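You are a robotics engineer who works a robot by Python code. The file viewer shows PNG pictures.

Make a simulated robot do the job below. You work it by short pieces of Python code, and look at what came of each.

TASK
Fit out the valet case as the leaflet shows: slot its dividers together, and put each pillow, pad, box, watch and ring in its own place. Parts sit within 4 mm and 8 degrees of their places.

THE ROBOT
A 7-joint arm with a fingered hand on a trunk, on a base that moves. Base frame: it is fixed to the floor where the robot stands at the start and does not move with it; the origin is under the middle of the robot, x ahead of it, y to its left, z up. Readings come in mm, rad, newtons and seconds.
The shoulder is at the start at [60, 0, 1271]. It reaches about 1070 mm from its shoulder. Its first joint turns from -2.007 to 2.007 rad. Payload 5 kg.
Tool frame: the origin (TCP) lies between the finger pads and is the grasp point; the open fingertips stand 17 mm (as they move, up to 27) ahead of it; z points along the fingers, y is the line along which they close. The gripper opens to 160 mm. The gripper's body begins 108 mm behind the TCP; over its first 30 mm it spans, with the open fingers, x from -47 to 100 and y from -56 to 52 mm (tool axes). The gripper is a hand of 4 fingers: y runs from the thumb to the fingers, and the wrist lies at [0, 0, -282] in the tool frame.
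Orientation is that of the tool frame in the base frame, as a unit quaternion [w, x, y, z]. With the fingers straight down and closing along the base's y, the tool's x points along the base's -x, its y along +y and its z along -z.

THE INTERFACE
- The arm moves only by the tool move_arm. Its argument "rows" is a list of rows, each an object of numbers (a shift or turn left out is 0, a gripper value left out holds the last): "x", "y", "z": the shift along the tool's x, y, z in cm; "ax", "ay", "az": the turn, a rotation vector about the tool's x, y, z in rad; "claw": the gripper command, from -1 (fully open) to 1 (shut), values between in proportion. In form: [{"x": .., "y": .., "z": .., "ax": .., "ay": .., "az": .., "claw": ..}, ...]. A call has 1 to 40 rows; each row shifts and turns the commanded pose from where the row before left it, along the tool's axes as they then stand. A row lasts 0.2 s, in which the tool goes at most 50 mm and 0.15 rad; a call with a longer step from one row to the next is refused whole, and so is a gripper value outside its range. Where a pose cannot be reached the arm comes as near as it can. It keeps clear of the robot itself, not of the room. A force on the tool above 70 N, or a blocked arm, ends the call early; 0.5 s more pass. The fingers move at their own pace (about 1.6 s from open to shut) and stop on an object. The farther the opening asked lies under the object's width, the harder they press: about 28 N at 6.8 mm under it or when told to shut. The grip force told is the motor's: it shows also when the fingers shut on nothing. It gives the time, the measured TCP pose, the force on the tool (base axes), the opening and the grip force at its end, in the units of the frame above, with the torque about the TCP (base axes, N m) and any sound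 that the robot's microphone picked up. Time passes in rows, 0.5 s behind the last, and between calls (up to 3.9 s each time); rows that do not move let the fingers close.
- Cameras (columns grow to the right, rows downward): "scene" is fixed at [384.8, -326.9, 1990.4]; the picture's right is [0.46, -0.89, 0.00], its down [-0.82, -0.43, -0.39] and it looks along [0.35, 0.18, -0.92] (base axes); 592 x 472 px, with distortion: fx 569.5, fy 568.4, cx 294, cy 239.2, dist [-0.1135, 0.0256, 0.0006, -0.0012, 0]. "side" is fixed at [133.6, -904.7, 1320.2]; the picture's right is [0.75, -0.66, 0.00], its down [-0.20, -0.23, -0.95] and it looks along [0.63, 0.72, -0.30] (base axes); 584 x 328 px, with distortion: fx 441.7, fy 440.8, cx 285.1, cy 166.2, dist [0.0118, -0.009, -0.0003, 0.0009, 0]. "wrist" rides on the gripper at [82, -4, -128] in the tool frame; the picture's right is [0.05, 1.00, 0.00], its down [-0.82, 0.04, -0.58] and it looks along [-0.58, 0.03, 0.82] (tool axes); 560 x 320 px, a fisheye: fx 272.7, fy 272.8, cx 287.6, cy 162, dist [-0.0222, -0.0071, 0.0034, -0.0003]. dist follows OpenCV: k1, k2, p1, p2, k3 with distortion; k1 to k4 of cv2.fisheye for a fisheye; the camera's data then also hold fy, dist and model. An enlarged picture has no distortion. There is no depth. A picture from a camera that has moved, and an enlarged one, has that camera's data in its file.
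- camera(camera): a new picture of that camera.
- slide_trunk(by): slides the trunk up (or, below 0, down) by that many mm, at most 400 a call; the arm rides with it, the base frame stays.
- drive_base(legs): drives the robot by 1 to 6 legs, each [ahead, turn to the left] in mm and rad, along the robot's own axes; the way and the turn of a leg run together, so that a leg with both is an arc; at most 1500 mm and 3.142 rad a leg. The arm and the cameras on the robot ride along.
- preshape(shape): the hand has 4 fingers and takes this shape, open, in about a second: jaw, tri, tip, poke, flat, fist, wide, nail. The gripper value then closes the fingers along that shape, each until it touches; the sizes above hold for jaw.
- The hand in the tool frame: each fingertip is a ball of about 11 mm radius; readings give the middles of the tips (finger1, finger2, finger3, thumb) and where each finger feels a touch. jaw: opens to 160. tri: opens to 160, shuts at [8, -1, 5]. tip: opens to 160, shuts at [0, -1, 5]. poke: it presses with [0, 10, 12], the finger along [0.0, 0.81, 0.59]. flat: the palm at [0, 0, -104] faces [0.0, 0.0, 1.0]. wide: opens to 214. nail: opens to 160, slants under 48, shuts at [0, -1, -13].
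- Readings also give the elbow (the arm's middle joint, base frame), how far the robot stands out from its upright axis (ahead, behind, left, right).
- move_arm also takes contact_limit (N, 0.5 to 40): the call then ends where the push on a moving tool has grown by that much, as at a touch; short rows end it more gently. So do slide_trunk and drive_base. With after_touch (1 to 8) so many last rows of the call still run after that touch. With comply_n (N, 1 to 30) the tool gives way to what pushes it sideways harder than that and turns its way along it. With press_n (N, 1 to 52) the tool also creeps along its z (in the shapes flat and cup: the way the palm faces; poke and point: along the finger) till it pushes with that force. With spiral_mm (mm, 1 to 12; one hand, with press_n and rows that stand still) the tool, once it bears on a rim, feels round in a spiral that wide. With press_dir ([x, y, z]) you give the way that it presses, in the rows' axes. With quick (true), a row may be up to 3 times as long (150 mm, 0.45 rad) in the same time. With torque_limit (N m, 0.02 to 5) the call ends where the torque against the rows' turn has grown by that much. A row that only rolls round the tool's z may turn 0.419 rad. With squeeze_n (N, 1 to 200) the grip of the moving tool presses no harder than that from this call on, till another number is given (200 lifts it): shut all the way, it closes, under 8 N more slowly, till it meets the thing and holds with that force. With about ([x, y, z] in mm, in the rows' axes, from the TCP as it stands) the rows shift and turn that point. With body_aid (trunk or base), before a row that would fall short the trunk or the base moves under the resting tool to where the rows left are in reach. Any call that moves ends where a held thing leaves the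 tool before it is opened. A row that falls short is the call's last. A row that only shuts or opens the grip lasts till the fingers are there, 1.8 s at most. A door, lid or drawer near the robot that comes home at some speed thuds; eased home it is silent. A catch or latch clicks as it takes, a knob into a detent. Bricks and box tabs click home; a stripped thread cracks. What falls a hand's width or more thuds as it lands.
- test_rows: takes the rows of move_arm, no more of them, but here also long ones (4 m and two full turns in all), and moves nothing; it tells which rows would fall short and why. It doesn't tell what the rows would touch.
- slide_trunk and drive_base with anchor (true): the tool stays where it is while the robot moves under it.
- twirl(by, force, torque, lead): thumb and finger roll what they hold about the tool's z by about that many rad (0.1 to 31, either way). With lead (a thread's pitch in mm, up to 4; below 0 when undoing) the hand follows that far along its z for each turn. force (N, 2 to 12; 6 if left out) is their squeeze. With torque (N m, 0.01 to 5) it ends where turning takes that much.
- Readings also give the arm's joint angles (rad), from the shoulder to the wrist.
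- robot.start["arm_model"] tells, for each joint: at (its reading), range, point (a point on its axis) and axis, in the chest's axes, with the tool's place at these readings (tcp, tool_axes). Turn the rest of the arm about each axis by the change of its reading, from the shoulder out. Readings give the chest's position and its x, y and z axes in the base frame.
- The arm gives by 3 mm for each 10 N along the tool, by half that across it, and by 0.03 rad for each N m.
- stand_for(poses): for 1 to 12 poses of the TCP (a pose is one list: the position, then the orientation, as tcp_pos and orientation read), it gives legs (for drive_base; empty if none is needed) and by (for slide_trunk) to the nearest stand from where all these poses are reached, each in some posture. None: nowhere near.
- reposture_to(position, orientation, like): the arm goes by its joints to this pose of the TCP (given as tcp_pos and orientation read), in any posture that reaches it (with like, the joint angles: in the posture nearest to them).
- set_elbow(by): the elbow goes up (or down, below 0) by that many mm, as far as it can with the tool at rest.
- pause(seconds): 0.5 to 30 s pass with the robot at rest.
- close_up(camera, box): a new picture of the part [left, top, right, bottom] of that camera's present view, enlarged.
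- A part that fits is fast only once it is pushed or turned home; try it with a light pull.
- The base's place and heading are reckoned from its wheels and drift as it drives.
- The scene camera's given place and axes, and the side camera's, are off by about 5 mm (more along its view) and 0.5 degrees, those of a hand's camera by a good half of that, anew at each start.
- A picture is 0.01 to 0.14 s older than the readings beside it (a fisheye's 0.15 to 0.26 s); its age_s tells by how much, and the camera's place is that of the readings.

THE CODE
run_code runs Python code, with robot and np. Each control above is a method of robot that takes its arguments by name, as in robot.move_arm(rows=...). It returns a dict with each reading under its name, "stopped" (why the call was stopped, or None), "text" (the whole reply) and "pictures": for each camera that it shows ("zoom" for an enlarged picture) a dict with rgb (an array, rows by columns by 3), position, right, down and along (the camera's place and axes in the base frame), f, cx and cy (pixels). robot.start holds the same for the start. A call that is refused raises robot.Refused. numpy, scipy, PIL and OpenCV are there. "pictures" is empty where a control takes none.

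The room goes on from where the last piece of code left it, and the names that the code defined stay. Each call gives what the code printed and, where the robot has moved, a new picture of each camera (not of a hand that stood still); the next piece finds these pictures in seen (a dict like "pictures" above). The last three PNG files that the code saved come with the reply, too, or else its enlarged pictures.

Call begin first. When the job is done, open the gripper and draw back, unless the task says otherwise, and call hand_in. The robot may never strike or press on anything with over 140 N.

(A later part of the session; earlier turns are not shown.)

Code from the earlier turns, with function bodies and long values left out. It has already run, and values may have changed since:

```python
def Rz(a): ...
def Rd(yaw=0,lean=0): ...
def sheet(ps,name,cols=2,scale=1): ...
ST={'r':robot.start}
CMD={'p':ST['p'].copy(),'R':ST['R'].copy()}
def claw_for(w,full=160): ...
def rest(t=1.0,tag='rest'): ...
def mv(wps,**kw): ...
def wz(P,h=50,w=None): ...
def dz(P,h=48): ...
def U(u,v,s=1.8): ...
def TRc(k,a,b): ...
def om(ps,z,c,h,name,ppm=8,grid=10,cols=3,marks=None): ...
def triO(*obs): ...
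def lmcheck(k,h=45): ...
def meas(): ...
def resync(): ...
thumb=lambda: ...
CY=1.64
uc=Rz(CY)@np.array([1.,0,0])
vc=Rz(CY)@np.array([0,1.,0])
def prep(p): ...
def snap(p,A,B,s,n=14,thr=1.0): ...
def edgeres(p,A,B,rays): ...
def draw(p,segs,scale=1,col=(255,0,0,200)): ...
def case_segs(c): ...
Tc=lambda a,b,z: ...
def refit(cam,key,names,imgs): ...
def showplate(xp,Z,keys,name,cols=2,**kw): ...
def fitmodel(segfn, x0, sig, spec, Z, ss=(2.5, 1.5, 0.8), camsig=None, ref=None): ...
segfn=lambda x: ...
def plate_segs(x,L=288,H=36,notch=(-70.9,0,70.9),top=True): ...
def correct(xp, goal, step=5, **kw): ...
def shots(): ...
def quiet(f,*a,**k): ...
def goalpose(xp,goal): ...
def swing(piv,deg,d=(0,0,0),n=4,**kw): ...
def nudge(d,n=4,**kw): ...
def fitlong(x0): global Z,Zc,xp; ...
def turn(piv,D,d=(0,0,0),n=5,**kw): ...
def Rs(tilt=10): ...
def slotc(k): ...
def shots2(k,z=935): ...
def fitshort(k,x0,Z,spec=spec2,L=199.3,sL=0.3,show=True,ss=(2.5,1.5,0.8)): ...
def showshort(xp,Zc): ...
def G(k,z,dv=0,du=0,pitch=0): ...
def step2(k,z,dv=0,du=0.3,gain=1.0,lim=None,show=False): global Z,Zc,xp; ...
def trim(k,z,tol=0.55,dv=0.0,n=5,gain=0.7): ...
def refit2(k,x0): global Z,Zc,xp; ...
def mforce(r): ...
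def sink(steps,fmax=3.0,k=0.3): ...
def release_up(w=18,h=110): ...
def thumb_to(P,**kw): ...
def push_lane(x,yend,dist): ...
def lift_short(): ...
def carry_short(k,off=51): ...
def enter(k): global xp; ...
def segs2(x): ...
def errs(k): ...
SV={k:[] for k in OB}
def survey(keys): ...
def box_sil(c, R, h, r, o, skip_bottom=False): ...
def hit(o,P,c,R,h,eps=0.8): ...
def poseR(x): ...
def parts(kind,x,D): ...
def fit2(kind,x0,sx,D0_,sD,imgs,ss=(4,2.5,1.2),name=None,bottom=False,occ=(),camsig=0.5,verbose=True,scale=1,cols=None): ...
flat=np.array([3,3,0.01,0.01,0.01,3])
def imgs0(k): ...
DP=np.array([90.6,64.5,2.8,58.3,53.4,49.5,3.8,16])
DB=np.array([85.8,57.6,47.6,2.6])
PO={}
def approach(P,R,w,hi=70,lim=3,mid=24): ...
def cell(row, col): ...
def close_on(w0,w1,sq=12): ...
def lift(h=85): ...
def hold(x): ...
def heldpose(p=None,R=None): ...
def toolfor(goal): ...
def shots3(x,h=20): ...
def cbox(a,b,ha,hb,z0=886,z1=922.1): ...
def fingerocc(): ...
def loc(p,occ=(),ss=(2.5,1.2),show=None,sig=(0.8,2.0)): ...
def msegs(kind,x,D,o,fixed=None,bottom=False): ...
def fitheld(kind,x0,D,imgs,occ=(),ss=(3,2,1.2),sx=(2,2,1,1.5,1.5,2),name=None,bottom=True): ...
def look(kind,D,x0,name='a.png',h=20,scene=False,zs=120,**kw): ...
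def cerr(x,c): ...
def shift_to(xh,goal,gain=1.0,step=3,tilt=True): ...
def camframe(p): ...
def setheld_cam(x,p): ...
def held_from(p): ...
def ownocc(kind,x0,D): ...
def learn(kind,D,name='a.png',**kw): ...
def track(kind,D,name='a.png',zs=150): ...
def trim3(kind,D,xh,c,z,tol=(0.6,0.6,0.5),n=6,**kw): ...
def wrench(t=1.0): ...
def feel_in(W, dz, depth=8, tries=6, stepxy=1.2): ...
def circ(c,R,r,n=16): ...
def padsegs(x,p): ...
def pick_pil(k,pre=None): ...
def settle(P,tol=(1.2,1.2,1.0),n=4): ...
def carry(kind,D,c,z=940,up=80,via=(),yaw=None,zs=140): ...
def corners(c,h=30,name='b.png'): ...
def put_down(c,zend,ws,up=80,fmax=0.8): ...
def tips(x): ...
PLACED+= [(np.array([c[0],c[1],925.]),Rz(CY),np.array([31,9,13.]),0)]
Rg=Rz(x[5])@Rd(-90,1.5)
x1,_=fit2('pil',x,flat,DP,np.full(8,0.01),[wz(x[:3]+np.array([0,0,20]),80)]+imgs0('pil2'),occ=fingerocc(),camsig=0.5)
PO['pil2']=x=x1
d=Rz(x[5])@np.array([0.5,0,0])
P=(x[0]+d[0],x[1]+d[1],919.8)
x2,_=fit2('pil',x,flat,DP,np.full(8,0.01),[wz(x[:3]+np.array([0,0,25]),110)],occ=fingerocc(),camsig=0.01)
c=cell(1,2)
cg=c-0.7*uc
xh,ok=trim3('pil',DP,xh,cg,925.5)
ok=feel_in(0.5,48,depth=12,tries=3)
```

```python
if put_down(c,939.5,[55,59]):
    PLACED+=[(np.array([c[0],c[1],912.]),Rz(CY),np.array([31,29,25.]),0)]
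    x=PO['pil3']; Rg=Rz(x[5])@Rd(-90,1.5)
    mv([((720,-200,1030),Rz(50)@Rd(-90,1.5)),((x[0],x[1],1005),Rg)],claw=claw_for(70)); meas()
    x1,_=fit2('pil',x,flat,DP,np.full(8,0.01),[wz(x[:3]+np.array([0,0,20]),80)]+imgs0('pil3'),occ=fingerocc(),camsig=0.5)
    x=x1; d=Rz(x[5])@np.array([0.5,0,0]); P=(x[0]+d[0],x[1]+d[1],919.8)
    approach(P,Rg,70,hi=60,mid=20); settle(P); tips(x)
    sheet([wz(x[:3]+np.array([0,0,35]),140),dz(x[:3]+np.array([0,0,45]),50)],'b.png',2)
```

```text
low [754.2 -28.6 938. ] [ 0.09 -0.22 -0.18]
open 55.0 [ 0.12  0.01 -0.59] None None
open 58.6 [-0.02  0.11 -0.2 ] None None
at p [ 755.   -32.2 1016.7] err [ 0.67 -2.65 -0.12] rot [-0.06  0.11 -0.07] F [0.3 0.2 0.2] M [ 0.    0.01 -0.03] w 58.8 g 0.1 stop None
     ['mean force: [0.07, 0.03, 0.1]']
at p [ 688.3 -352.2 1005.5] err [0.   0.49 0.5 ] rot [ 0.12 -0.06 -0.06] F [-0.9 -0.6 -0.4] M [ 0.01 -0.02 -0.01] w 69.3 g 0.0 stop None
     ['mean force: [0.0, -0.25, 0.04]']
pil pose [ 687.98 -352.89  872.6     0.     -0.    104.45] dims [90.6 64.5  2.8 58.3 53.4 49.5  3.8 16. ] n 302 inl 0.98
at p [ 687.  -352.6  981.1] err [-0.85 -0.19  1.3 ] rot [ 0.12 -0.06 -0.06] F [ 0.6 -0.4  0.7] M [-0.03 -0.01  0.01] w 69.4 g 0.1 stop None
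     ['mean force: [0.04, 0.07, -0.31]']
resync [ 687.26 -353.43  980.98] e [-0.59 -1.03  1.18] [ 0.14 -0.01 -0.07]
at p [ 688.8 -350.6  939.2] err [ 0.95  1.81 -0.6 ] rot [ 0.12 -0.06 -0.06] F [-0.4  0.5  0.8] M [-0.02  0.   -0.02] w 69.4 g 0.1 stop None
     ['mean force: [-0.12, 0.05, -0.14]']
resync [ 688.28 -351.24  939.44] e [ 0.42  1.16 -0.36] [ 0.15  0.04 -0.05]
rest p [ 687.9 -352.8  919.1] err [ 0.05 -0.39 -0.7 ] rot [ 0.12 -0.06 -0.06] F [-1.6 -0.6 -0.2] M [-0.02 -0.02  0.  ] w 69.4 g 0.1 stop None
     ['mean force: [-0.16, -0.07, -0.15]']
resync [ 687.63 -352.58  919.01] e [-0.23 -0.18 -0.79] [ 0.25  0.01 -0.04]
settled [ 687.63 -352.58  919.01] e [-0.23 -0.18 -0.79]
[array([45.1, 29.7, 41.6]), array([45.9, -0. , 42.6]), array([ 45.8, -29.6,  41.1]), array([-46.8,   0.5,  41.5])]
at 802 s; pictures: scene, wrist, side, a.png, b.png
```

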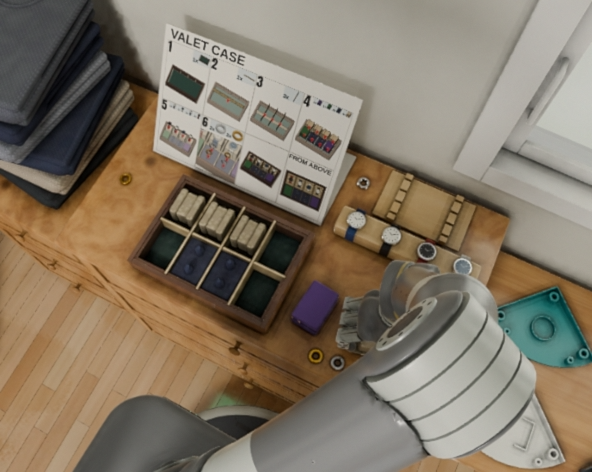

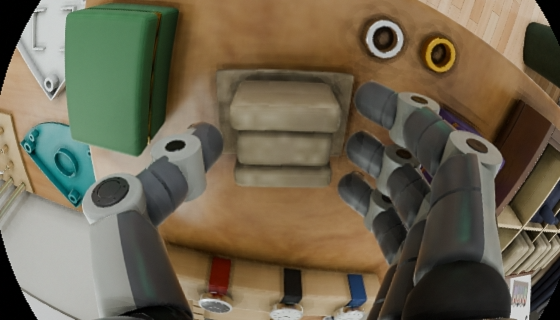

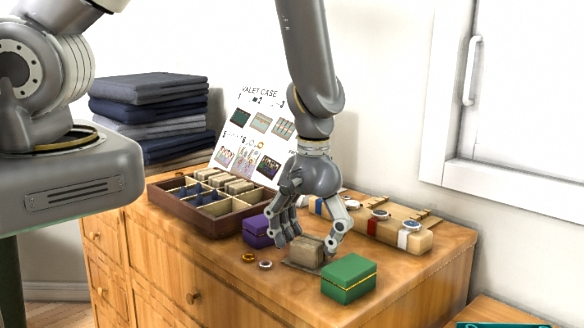

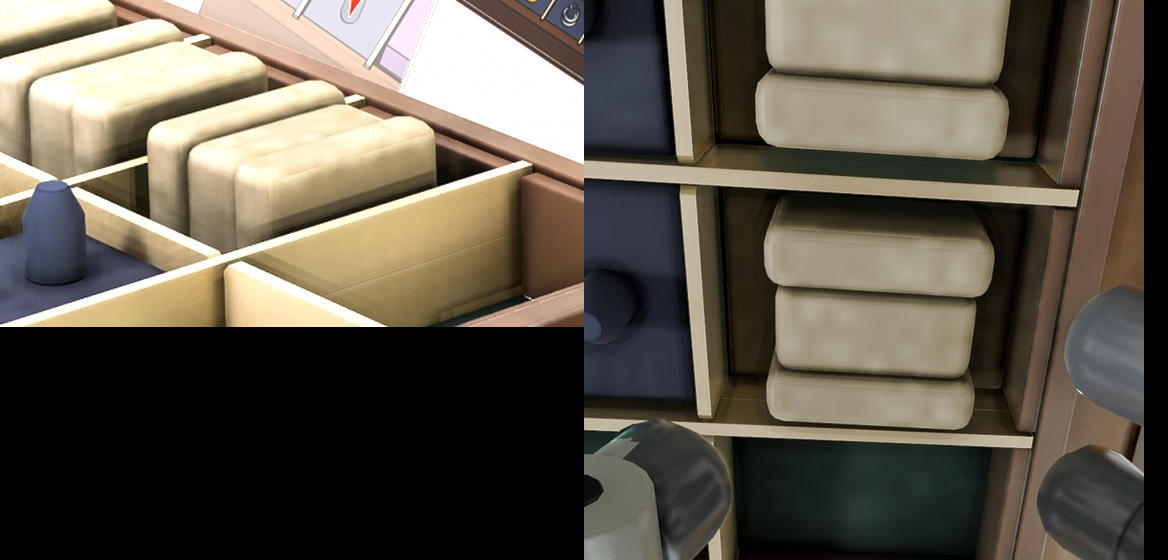

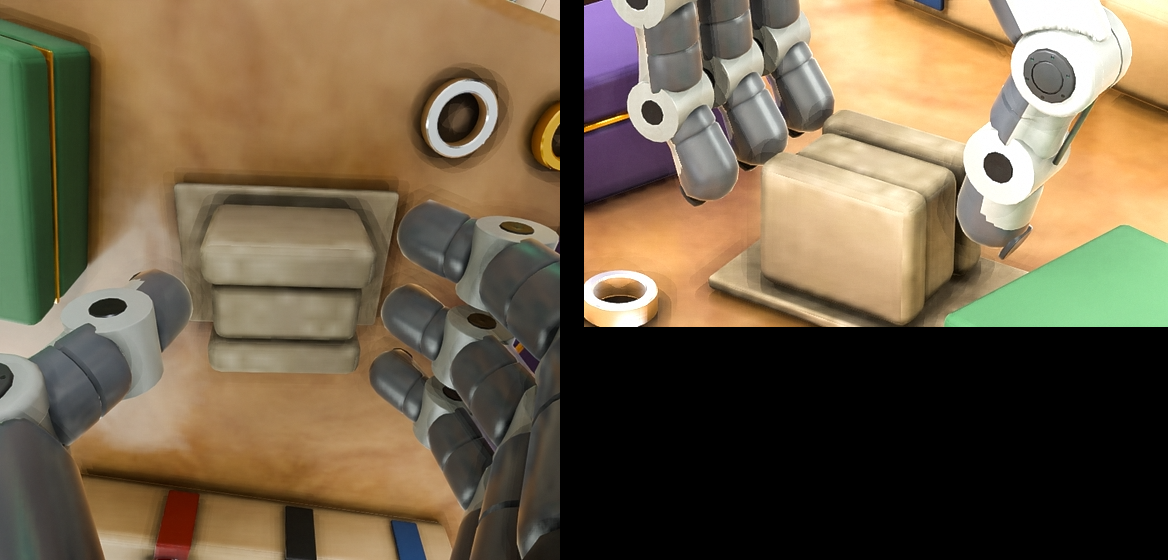

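```python
SV['rs1']=[wz((613,-308,877),35)]; SV['rg1']=[wz((606,-265,877),35)]
close_on(60,49); meas()
x2,_=fit2('pil',x,flat,DP,np.full(8,0.01),[wz(x[:3]+np.array([0,0,25]),110)],occ=fingerocc(),camsig=0.01); hold(x2)
c=cell(1,3); xh=carry('pil',DP,c,z=944,up=85)
```

```text
grip p [ 687.9 -352.8  919.1] err [ 0.27 -0.22  0.09] rot [-0.12 -0.07 -0.01] F [-1.4 -0.3 -1. ] M [-0.01 -0.01 -0.02] w 60.2 g 0.1 stop None
     ['mean force: [-0.18, -0.02, -0.3]', "joints allow a turn about the tool's z of: [6.283, -1.571]"]
grip p [ 687.9 -352.8  919. ] err [ 0.27 -0.22 -0.01] rot [-0.12 -0.07 -0.01] F [0.9 0.3 0.8] M [ 0.    0.01 -0.01] w 51.9 g 12.0 stop None
     ['mean force: [-0.06, 0.02, -0.02]', 'touch: [[25.9, 28.9, 6.5], [0.2, 26.5, 5.5], [-28.8, 29.1, 5.3], [0.0, -28.2, 3.2]]', "joints allow a turn about the tool's z of: [6.283, -1.571]"]
[[30.4, 36.6, 6.2], [-0.6, 34.9, 6.2], [-29.4, 36.9, 6.3], [0.4, -37.8, 4.2]]
pil pose [ 687.35 -352.67  872.6     0.     -0.    103.75] dims [90.6 64.5  2.8 58.3 53.4 49.5  3.8 16. ] n 40 inl 0.97
at p [ 756.6 -102.4  988.8] err [ 0.86  0.46 -1.51] rot [-0.31  0.11  0.21] F [ 0.  -0.2 -0.3] M [ 0.01  0.03 -0.01] w 51.9 g 11.4 stop None
     ['mean force: [0.01, 0.0, -0.29]', 'touch: [[25.9, 28.9, 6.3], [0.1, 25.9, 4.8], [-27.5, 28.7, 5.4], [-0.1, -28.3, 3.9]]']
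resync [ 756.05 -102.98  988.88] e [ 0.31 -0.12 -1.43] [-0.35  0.01  0.19]
loc [-0.03  0.38 -0.76 -0.39  0.63 -1.68] n 53 inl 0.96
loc [ 1.79  0.58  0.04 -0.45  0.17  0.14] n 60 inl 1.0
pil held [ 754.8  -103.69  942.31   -0.79    0.16    1.95] n [54, 54] inl 0.99
err [-0.96 -1.15  0.31]
at 811 s; pictures: scene, wrist, side, a.png
```

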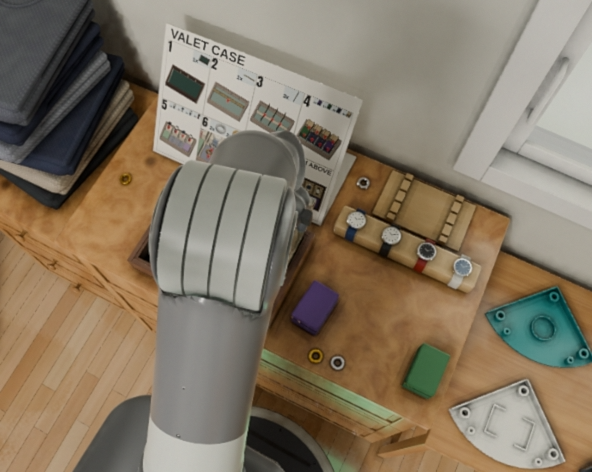

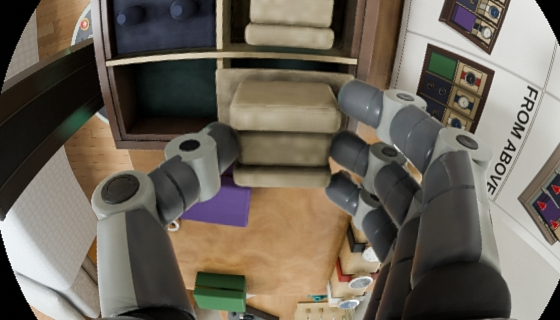

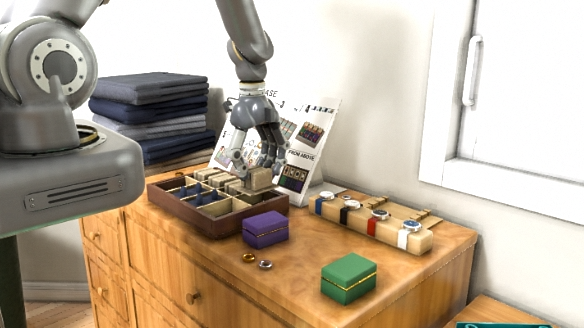

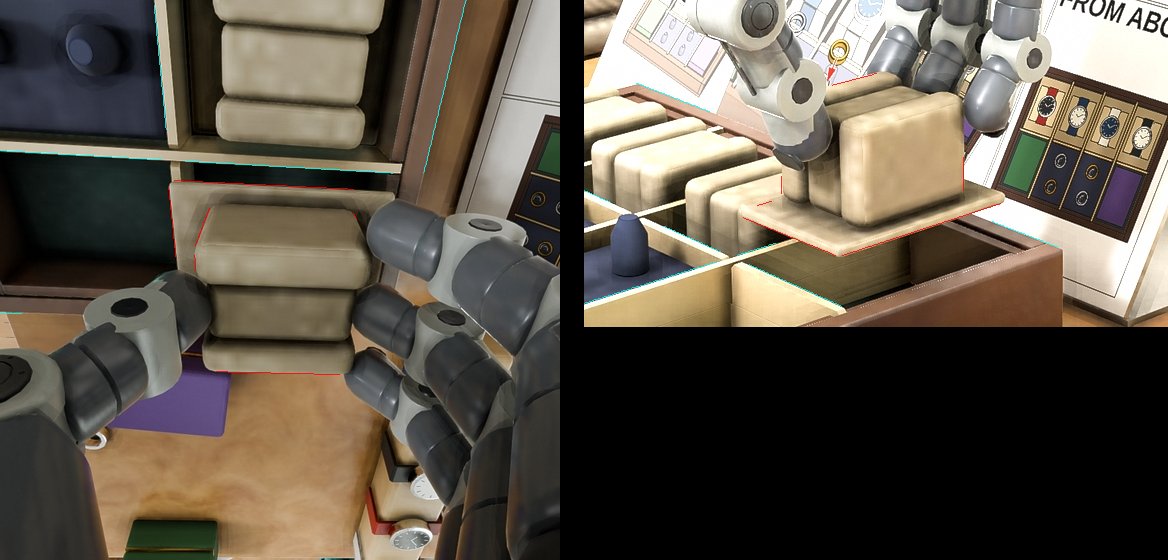

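```python
cg=c-0.7*uc+0.3*vc
xh,ok=trim3('pil',DP,xh,cg,925.5); print(ok)
ok=feel_in(0.5,48,depth=12,tries=3); print(ok,ST['p'])
meas(); corners(c)
```

```text
err [-0.26 -1.45  0.31] z 942.3 tilt [-0.79  0.16]
  err [ 0.28  1.16 -0.1 ] z 925.3 tilt [-0.1  -0.08]
  err [ 0.2   0.03 -0.05] z 925.5 tilt [-0.06 -0.08]
True
in; F [ 0.07 -0.02 -0.16]
True [ 756.9 -104.2  959.8]
at 823 s; pictures: scene, wrist, side, a.png, b.png
```

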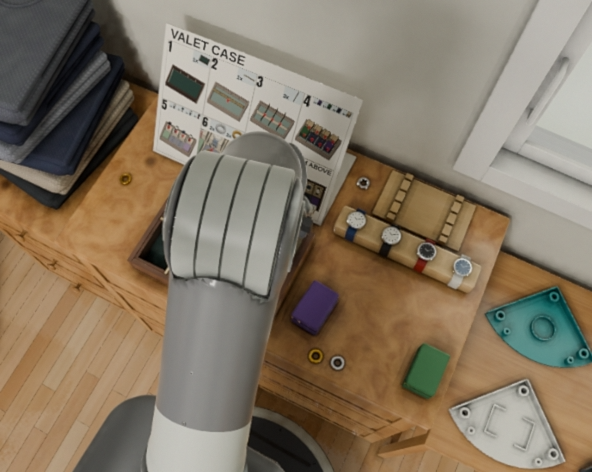

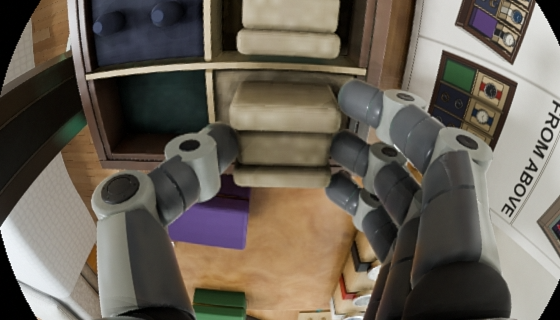

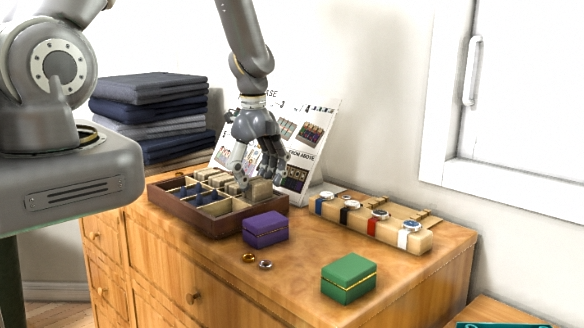

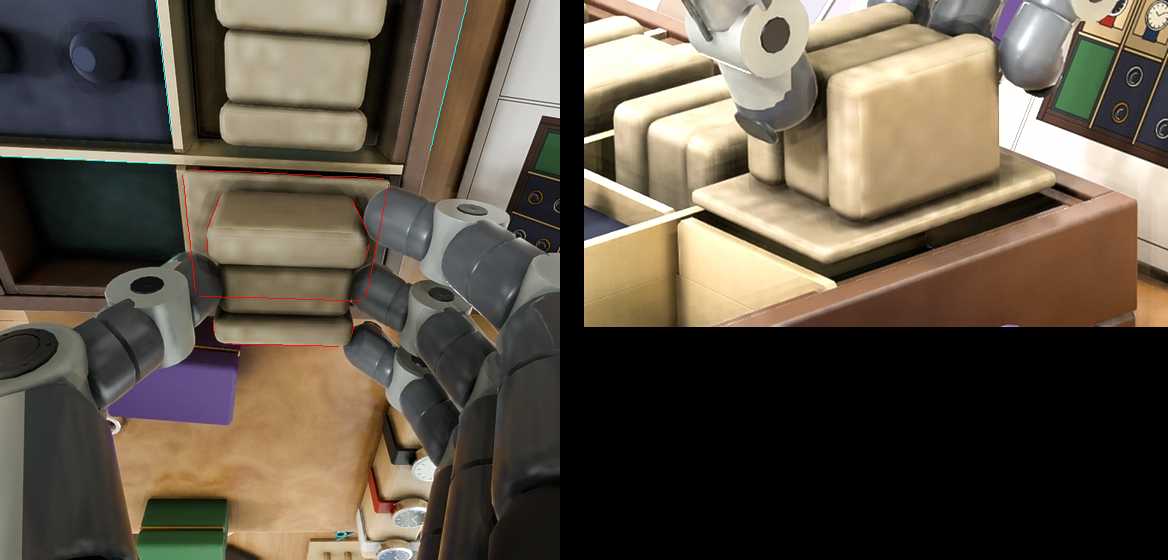

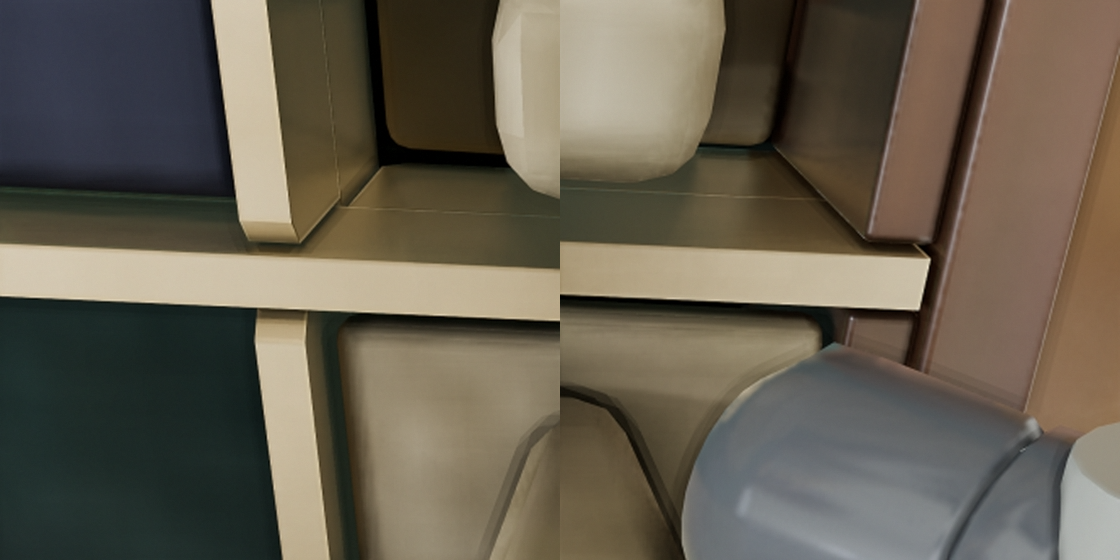

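```python
if put_down(c,939.5,[55,59]):
    PLACED+=[(np.array([c[0],c[1],912.]),Rz(CY),np.array([31,29,25.]),0)]
    x=PO['green']; Rg=Rz(x[5]+90)@Rd(-90,1.5)
    mv([((720,-280,1030),Rz(50)@Rd(-90,1.5)),((x[0],x[1],1005),Rg)],claw=claw_for(74)); meas()
    x1,_=fit2('box',x,flat,DB,np.full(4,0.01),[wz(x[:3]+np.array([0,0,20]),90)]+imgs0('green'),occ=fingerocc(),camsig=0.5)
    x=x1; d=Rz(x[5]+90)@np.array([0.5,0,0]); P=(x[0]+d[0],x[1]+d[1],919.5)
    approach(P,Rg,74,hi=60,mid=20); settle(P); tips(x)
    sheet([wz(x[:3]+np.array([0,0,35]),140),dz(x[:3]+np.array([0,0,45]),50)],'b.png',2)
```

```text
low [ 756.3 -102.5  938.1] [ 0.06 -0.13 -0.64]
open 54.9 [ 0.14 -0.19 -0.7 ] None None
open 58.3 [ 0.13  0.07 -0.37] None None
at p [ 757.3 -104.  1019.4] err [ 1.29 -1.12 -0.7 ] rot [-0.1  -0.07 -0.2 ] F [-1.3  0.3  0.4] M [0.01 0.01 0.01] w 58.3 g 0.0 stop None
     ['mean force: [-0.16, -0.12, -0.11]']
at p [ 676.2 -464.1 1006.1] err [0.71 1.33 1.1 ] rot [ 0.22 -0.01 -0.21] F [ 0.  -0.1 -0.3] M [ 0.    0.   -0.02] w 73.3 g 0.1 stop None
     ['mean force: [0.13, -0.23, 0.08]']
box pose [ 675.53 -465.28  872.6    -0.      0.      0.84] dims [85.8 57.6 47.6  2.6] n 136 inl 0.96
at p [ 674.1 -464.1  979.4] err [-1.42  0.68 -0.1 ] rot [-0.12 -0.12 -0.22] F [ 0.5 -0.9 -0.3] M [-0.01  0.01 -0.02] w 73.3 g 0.1 stop None
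     ['mean force: [-0.03, -0.23, 0.3]']
resync [ 674.05 -463.67  979.46] e [-1.47  1.12 -0.04] [-0.06 -0.13 -0.17]
at p [ 677.1 -466.9  940.9] err [ 1.58 -2.12  1.4 ] rot [-0.01 -0.01 -0.1 ] F [0.  0.9 0.9] M [ 0.01  0.01 -0.03] w 73.3 g 0.1 stop None
     ['mean force: [-0.31, 0.22, 0.12]']
resync [ 677.58 -466.89  940.71] e [ 2.06 -2.11  1.21] [-0.03 -0.15 -0.1 ]
rest p [ 675.  -463.   920.1] err [-0.52  1.78  0.6 ] rot [0.22 0.1  0.25] F [-0.7  0.3 -0.1] M [0.01 0.01 0.01] w 73.3 g 0.0 stop None
     ['mean force: [0.32, -0.05, -0.21]']
resync [ 675.18 -463.25  919.27] e [-0.35  1.53 -0.23] [0.29 0.15 0.23]
settled [ 675.56 -464.75  919.49] e [ 0.03  0.04 -0.01]
[array([-29.5,  47.4,  40.7]), array([-0.6, 47.8, 43.1]), array([29.7, 48.9, 42.2]), array([  0.9, -47.7,  41.5])]
at 849 s; pictures: scene, wrist, side, a.png, b.png
```

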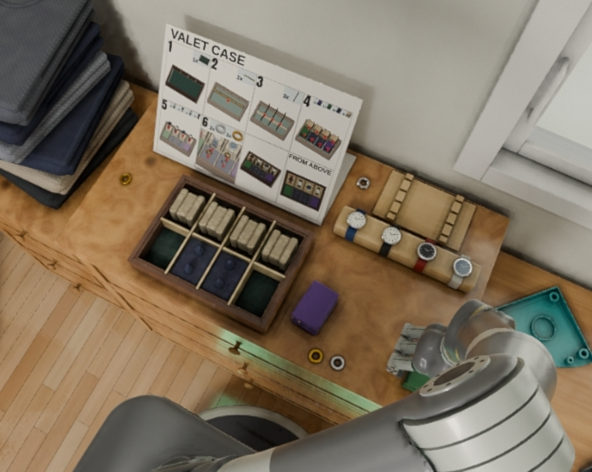

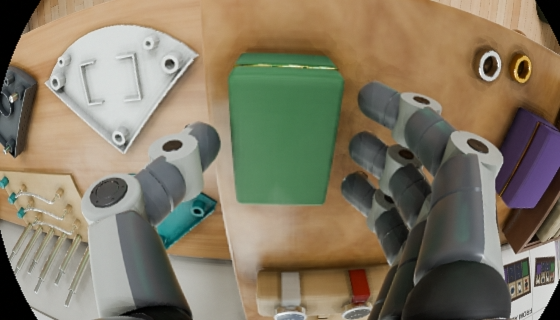

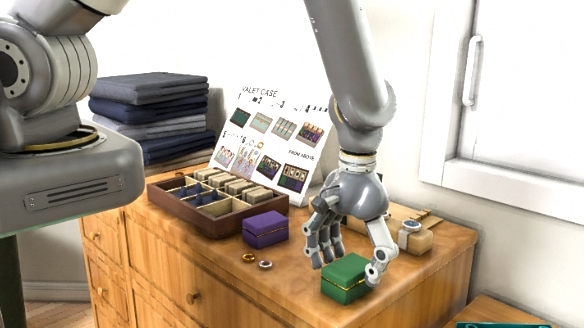

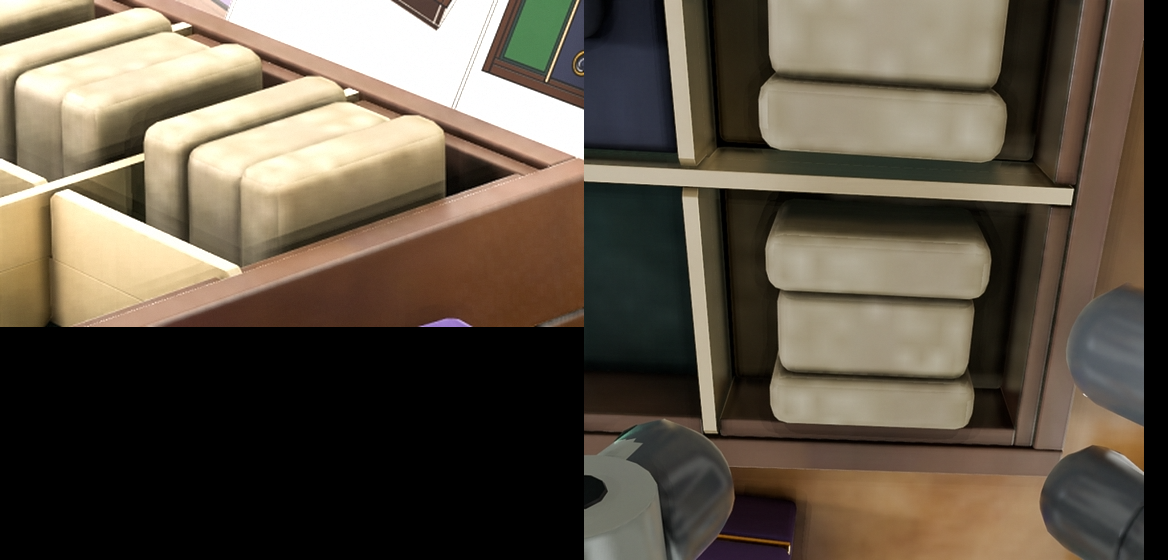

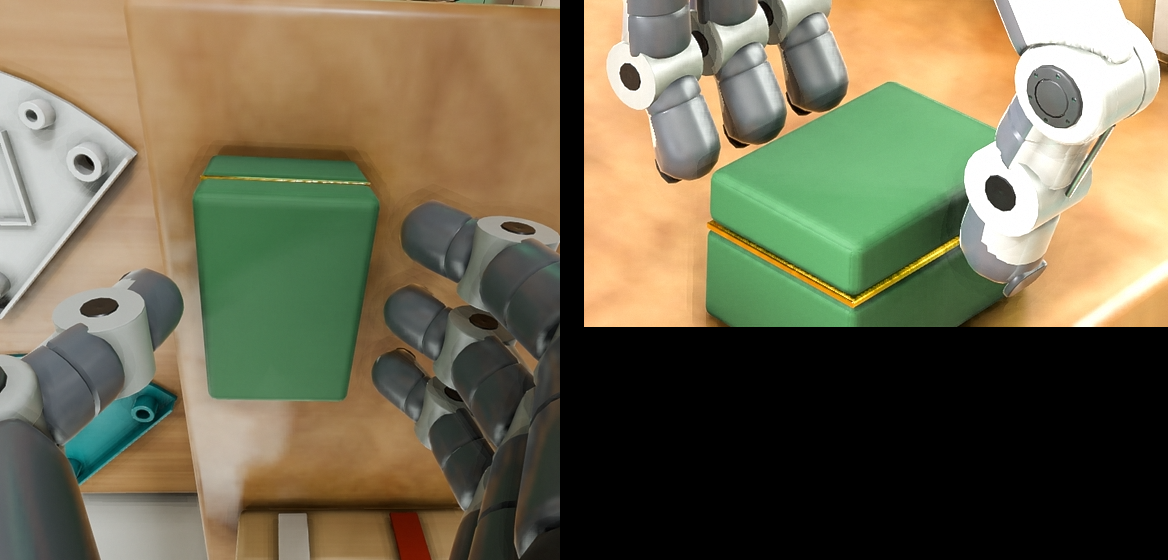

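```python
close_on(64,52); meas()
x2,_=fit2('box',x,flat,DB,np.full(4,0.01),[wz(x[:3]+np.array([0,0,25]),120)],occ=fingerocc(),camsig=0.01); hold(x2)
p0=CMD['p'].copy(); mv([(p0+np.array([0,0,15]),None,4)]); meas()
sheet([wz(x[:3]+np.array([0,0,45]),120),dz(x[:3]+np.array([0,0,45]),50)],'a.png',2)
```

```text
grip p [ 675.3 -464.2  919.4] err [-0.17  0.35 -0.06] rot [-0.07 -0.04 -0.1 ] F [-1.2 -0.7  0.7] M [ 0.03 -0.03  0.02] w 63.6 g 0.0 stop None
     ['mean force: [-0.2, 0.12, -0.18]', "joints allow a turn about the tool's z of: [6.283, -1.571]"]
grip p [ 675.3 -464.2  919.3] err [-0.17  0.35 -0.16] rot [-0.07 -0.04 -0.1 ] F [0.4 0.4 1.3] M [0.02 0.02 0.01] w 53.6 g 8.8 stop None
     ['mean force: [-0.23, -0.07, -0.03]', 'touch: [[30.3, 28.3, 5.6], [0.0, 28.3, 6.1], [-30.2, 29.2, 6.3], [-0.4, -29.6, 3.4]]', "joints allow a turn about the tool's z of: [6.283, -1.571]"]
[[29.8, 37.0, 6.4], [-0.3, 37.1, 6.1], [-29.8, 37.4, 6.1], [0.0, -40.7, 3.7]]
box pose [ 676.   -465.6   872.6    -0.      0.      0.93] dims [85.8 57.6 47.6  2.6] n 30 inl 0.97
at p [ 676.6 -464.2  934.1] err [ 1.13  0.35 -0.36] rot [ 0.04  0.07 -0.1 ] F [ 0.2  0.6 -0.7] M [ 0.01  0.   -0.01] w 54.0 g 8.1 stop None
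     ['mean force: [0.04, -0.05, -0.78]', 'touch: [[30.2, 27.5, 6.0], [0.6, 28.4, 6.2], [-30.0, 29.3, 6.7], [0.2, -28.9, 3.9]]']
at 854 s; pictures: scene, wrist, side, a.png
```

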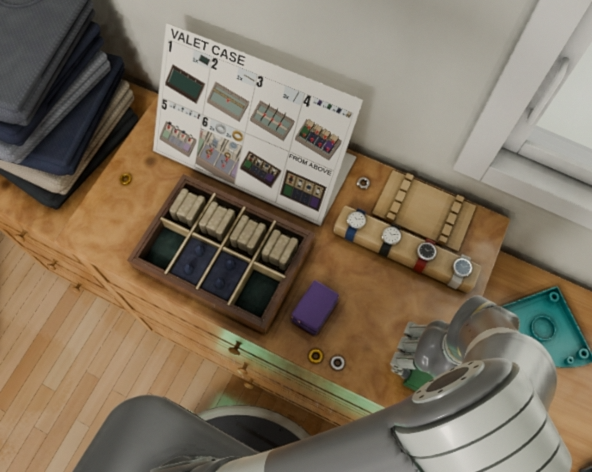

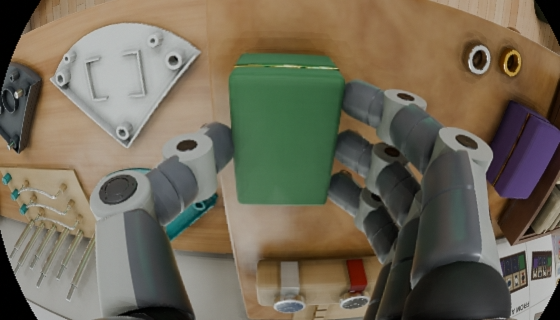

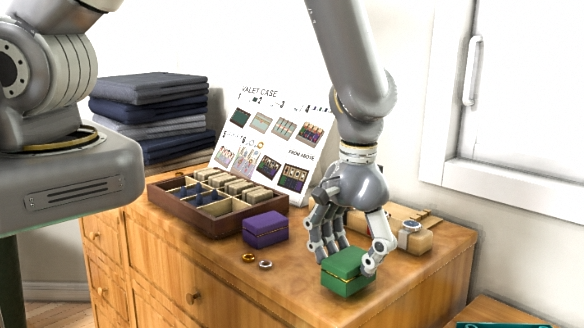

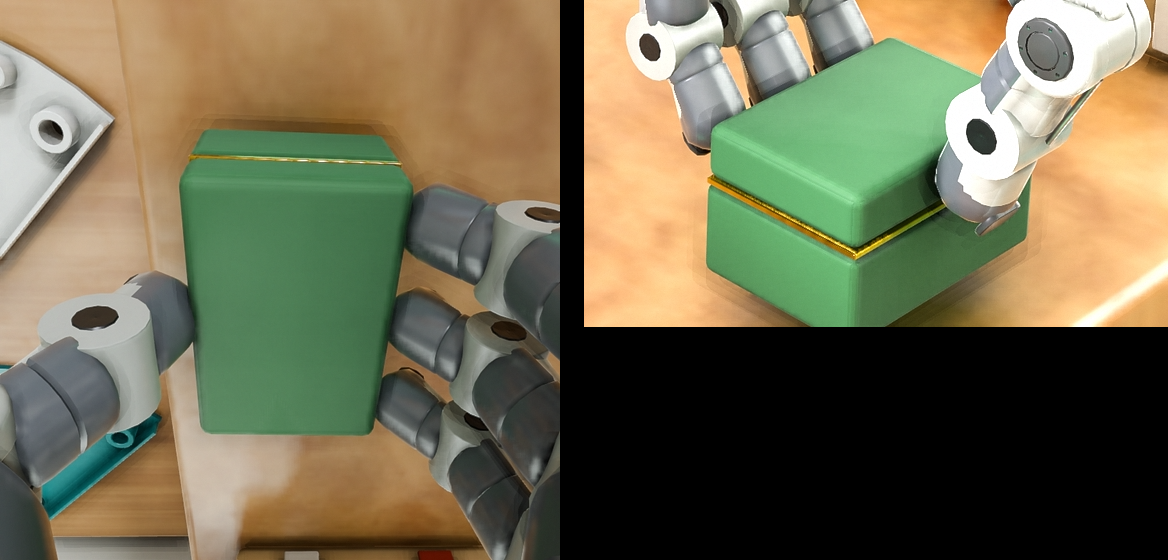

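```python
c=cell(-1,0); xh=carry('box',DB,c,z=944,up=75,zs=150)
```

```text
at p [653.7 110.3 987.7] err [ 1.23  2.14 -3.1 ] rot [-0.06  0.14  0.06] F [-1.6  0.1  0. ] M [ 0.02 -0.03  0.03] w 54.4 g 9.1 stop None
     ['mean force: [0.14, 0.13, -0.35]', 'touch: [[30.3, 27.1, 5.9], [0.4, 29.2, 6.7], [-29.5, 28.6, 6.2], [0.5, -29.1, 3.9]]']
resync [653.65 110.08 987.9 ] e [ 1.18  1.92 -2.9 ] [-0.04  0.12  0.07]
loc [ 0.32  0.8  -0.11 -0.23  0.37  0.2 ] n 57 inl 0.93
loc [ 1.12 -0.05  0.04 -0.02  0.29  0.04] n 35 inl 1.0
box held [654.06 110.62 941.57   0.65  -1.17   2.21] n [66, 56] inl 0.94
err [1.28 3.26 0.57]
at 862 s; pictures: scene, wrist, side, a.png
```

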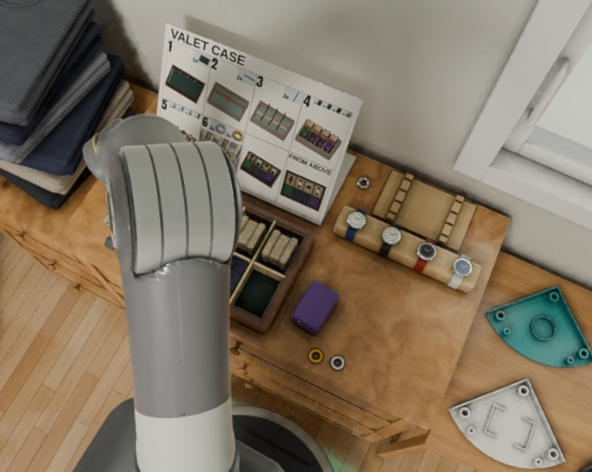

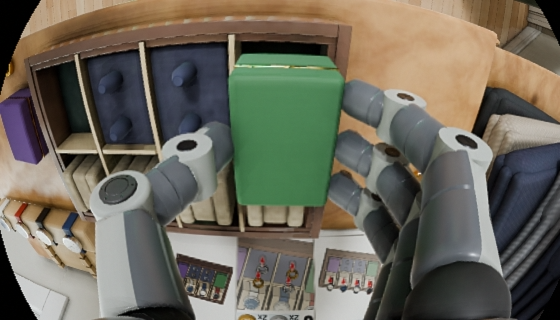

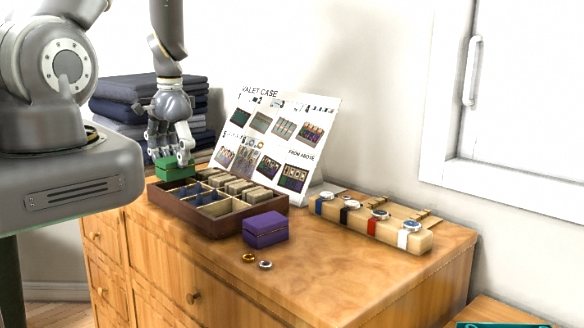

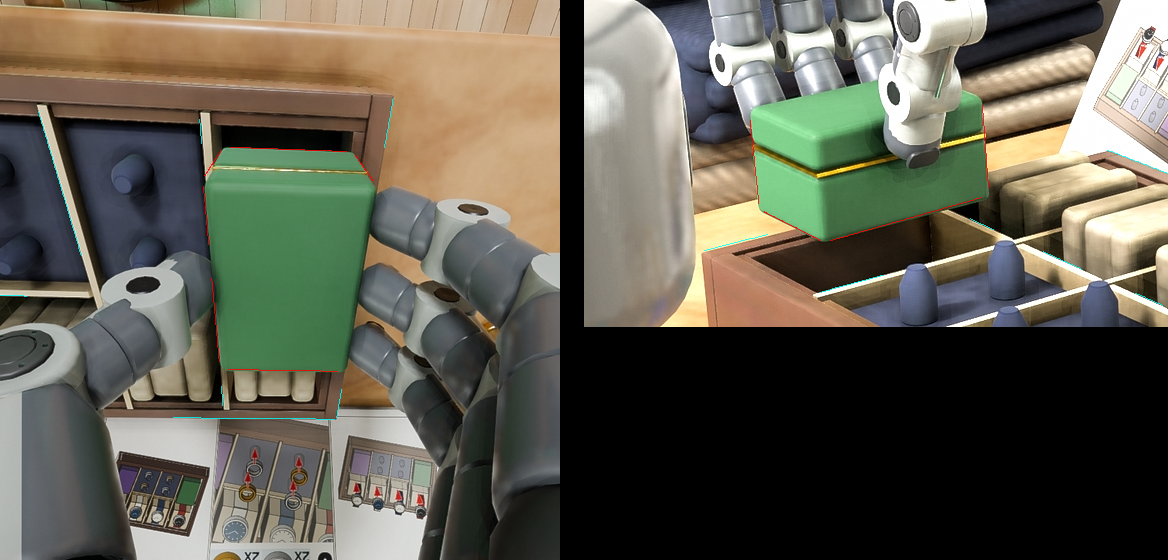

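```python
cg=c.copy()
xh,ok=trim3('box',DB,xh,cg,926,tol=(1,1,0.6)); print(ok)
ok=feel_in(0.7,47,depth=24,tries=1); print(ok,ST['p'])
meas(); xh=track('box',DB); print(xh,cerr(xh,c))
```

```text
err [1.28 3.26 0.57] z 941.6 tilt [ 0.65 -1.17]
  err [-0.57 -2.27 -0.19] z 926.8 tilt [-0.16  0.14]
  err [-0.31 -1.97 -0.16] z 925.9 tilt [-0.01  0.17]
  err [ 0.46 -0.43 -0.19] z 925.5 tilt [-0.09  0.23]
True
in; F [-0.16 -0.25 -0.46]
True [653.4 108.5 949.1]
loc [-0.65  0.34  0.87 -0.18 -1.21  0.15] n 55 inl 0.96
[652.27 108.43 901.95  -0.04   0.14   1.5 ] [-0.58  1.12 -0.14]
at 883 s; pictures: scene, wrist, side, a.png
```

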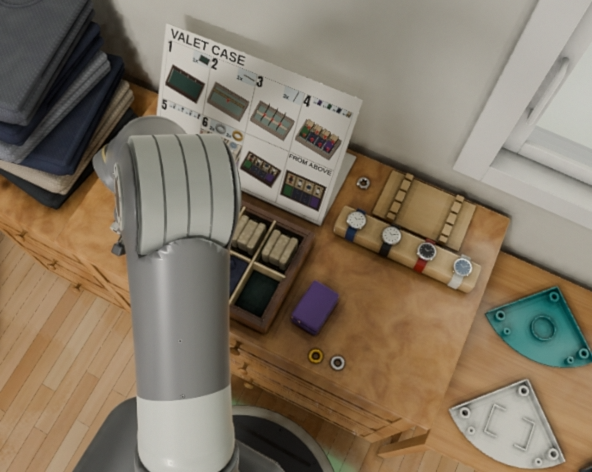

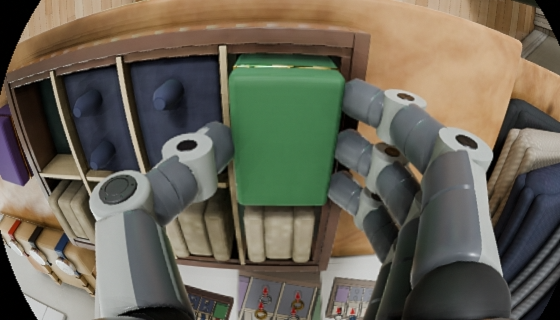

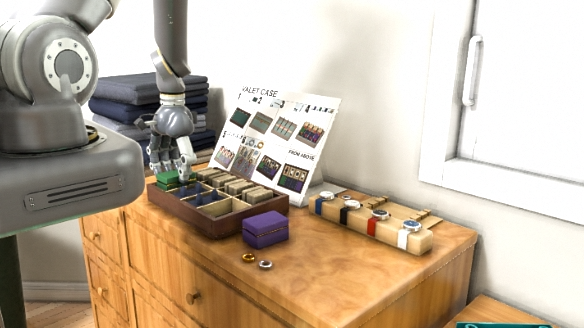

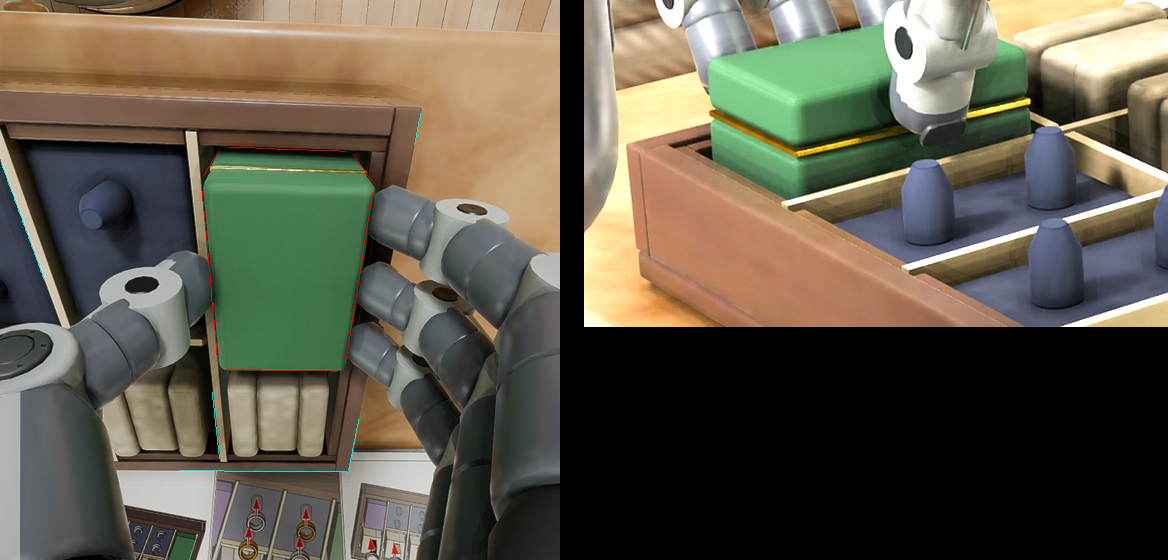

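```python
nudge((0.3,-0.8,-4),n=3); rest(0.5)
sink([2,1.5,1.0],fmax=0.5)
meas(); xh=track('box',DB); print(xh,cerr(xh,c))
```

```text
nudge p [652.7 107.9 943.5] err [-1.42 -1.21 -0.14] rot [-0.16  0.13 -0.42] F [ 0.5  0.1 -1. ] M [0.01 0.   0.02] w 54.0 g 7.8 stop None
     ['touch: [[29.9, 29.6, 5.5], [0.0, 28.9, 6.3], [-30.3, 28.8, 5.9], [0.0, -29.2, 3.9]]', "joints allow a turn about the tool's z of: [5.411, -2.618]"]
rest p [653.3 107.9 942.2] err [-0.82 -1.21 -1.44] rot [-0.16  0.13 -0.42] F [-0.6  0.9 -1.3] M [ 0.02 -0.02  0.01] w 54.0 g 8.0 stop None
     ['mean force: [0.26, 0.31, -0.71]', 'touch: [[29.5, 28.8, 6.4], [0.6, 29.0, 5.9], [-30.6, 28.2, 5.8], [-0.6, -28.7, 4.1]]']
sink 2 [653.5 107.6 941. ] F [ 0.13 -0.02 -0.85] M [0.01, 0.02, 0.02] None
sink 3.5 [653.1 108.5 941.3] F [-0.04 -0.3  -0.5 ] M [-0.04, -0.02, -0.01] None
sink 4.5 [653.2 107.8 938.7] F [-0.09 -0.02 -0.88] M [0.0, -0.01, 0.01] None
loc [-1.76  0.46  1.08  0.65 -0.54  0.97] n 67 inl 0.96
[651.13 107.47 892.48  -0.06   0.05   1.57] [-1.74  0.2  -0.07]
at 888 s; pictures: scene, wrist, side, a.png
```

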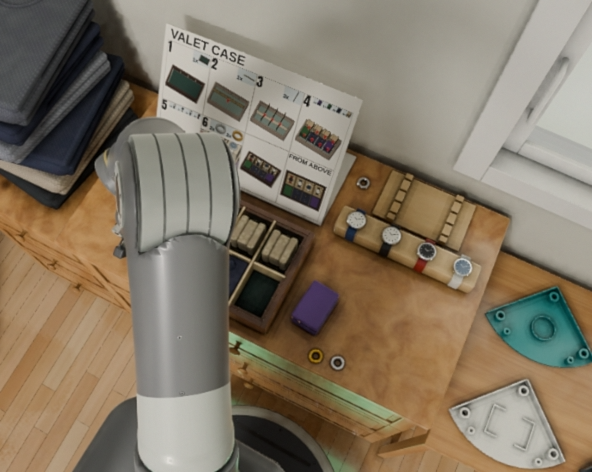

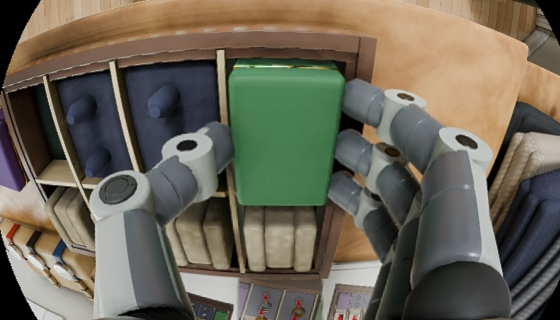

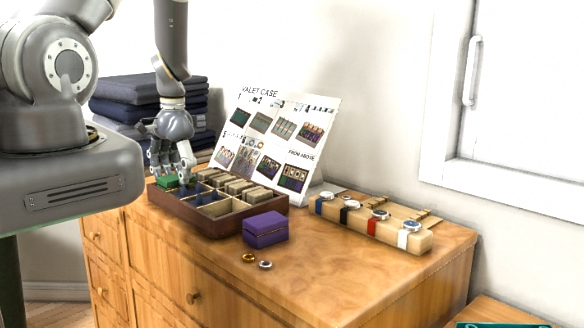

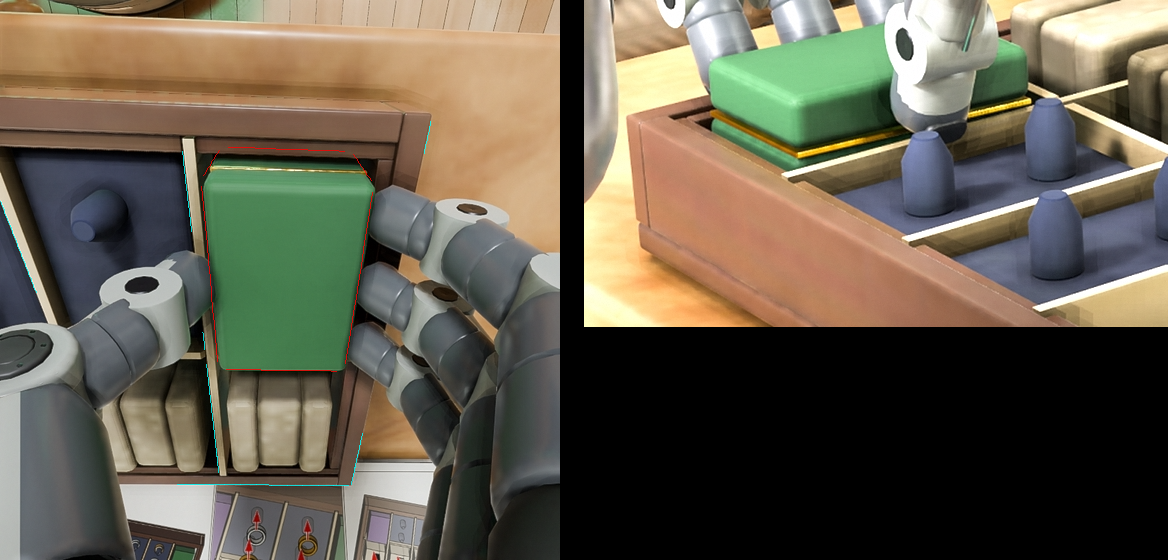

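```python
put_down(c,939.5,[57,62],up=90)
def seated(kind,D,c,z=885.5,name='b.png',extra=()):
    x0=np.array([c[0],c[1],z,0,0,CY]); fo=fingerocc(); own=ownocc(kind,x0,D); P=c+np.array([0,0,925])
    I=[loc(wz(P,130),fo+own),loc(dz(P,55),fo+own,sig=(1.5,0.5))]
    x=fitheld(kind,x0,D,I,fo,ss=(3.5,2,1.2),sx=(3,3,1.5,0.7,0.7,3),name=name,bottom=False); print('seated err',cerr(x,c),'z',x[2]); return x
xg=seated('box',DB,c)
```

```text
low [653.2 107.8 938.7] [-0.09 -0.02 -0.88]
open 57.1 [-0.02 -0.5  -0.21] [None, None, [-35.7, 37.0, 16.2], [0.1, -28.8, 3.8]] None
open 62.3 [ 0.07 -0.74  1.22] [None, None, [-36.6, 45.1, 19.2], None] None
at p [ 653.   108.1 1029. ] err [-1.12 -1.01 -0.14] rot [-0.15  0.12  0.15] F [-0.6  0.   0. ] M [-0.01 -0.01 -0.01] w 62.0 g 0.1 stop None
     ['mean force: [-0.29, 0.04, -0.08]']
loc [-0.42 -0.11 -1.63  0.94  0.64 -0.84] n 102 inl 1.0
loc [ 1.51  0.2  -0.02 -0.21  0.26  0.08] n 63 inl 0.95
box held [653.73 107.26 888.24  -0.57   0.36   1.06] n [78, 40] inl 0.96
seated err [ 0.85 -0.09 -0.58] z 888.2375530723307
at 894 s; pictures: scene, wrist, side, a.png, b.png
```

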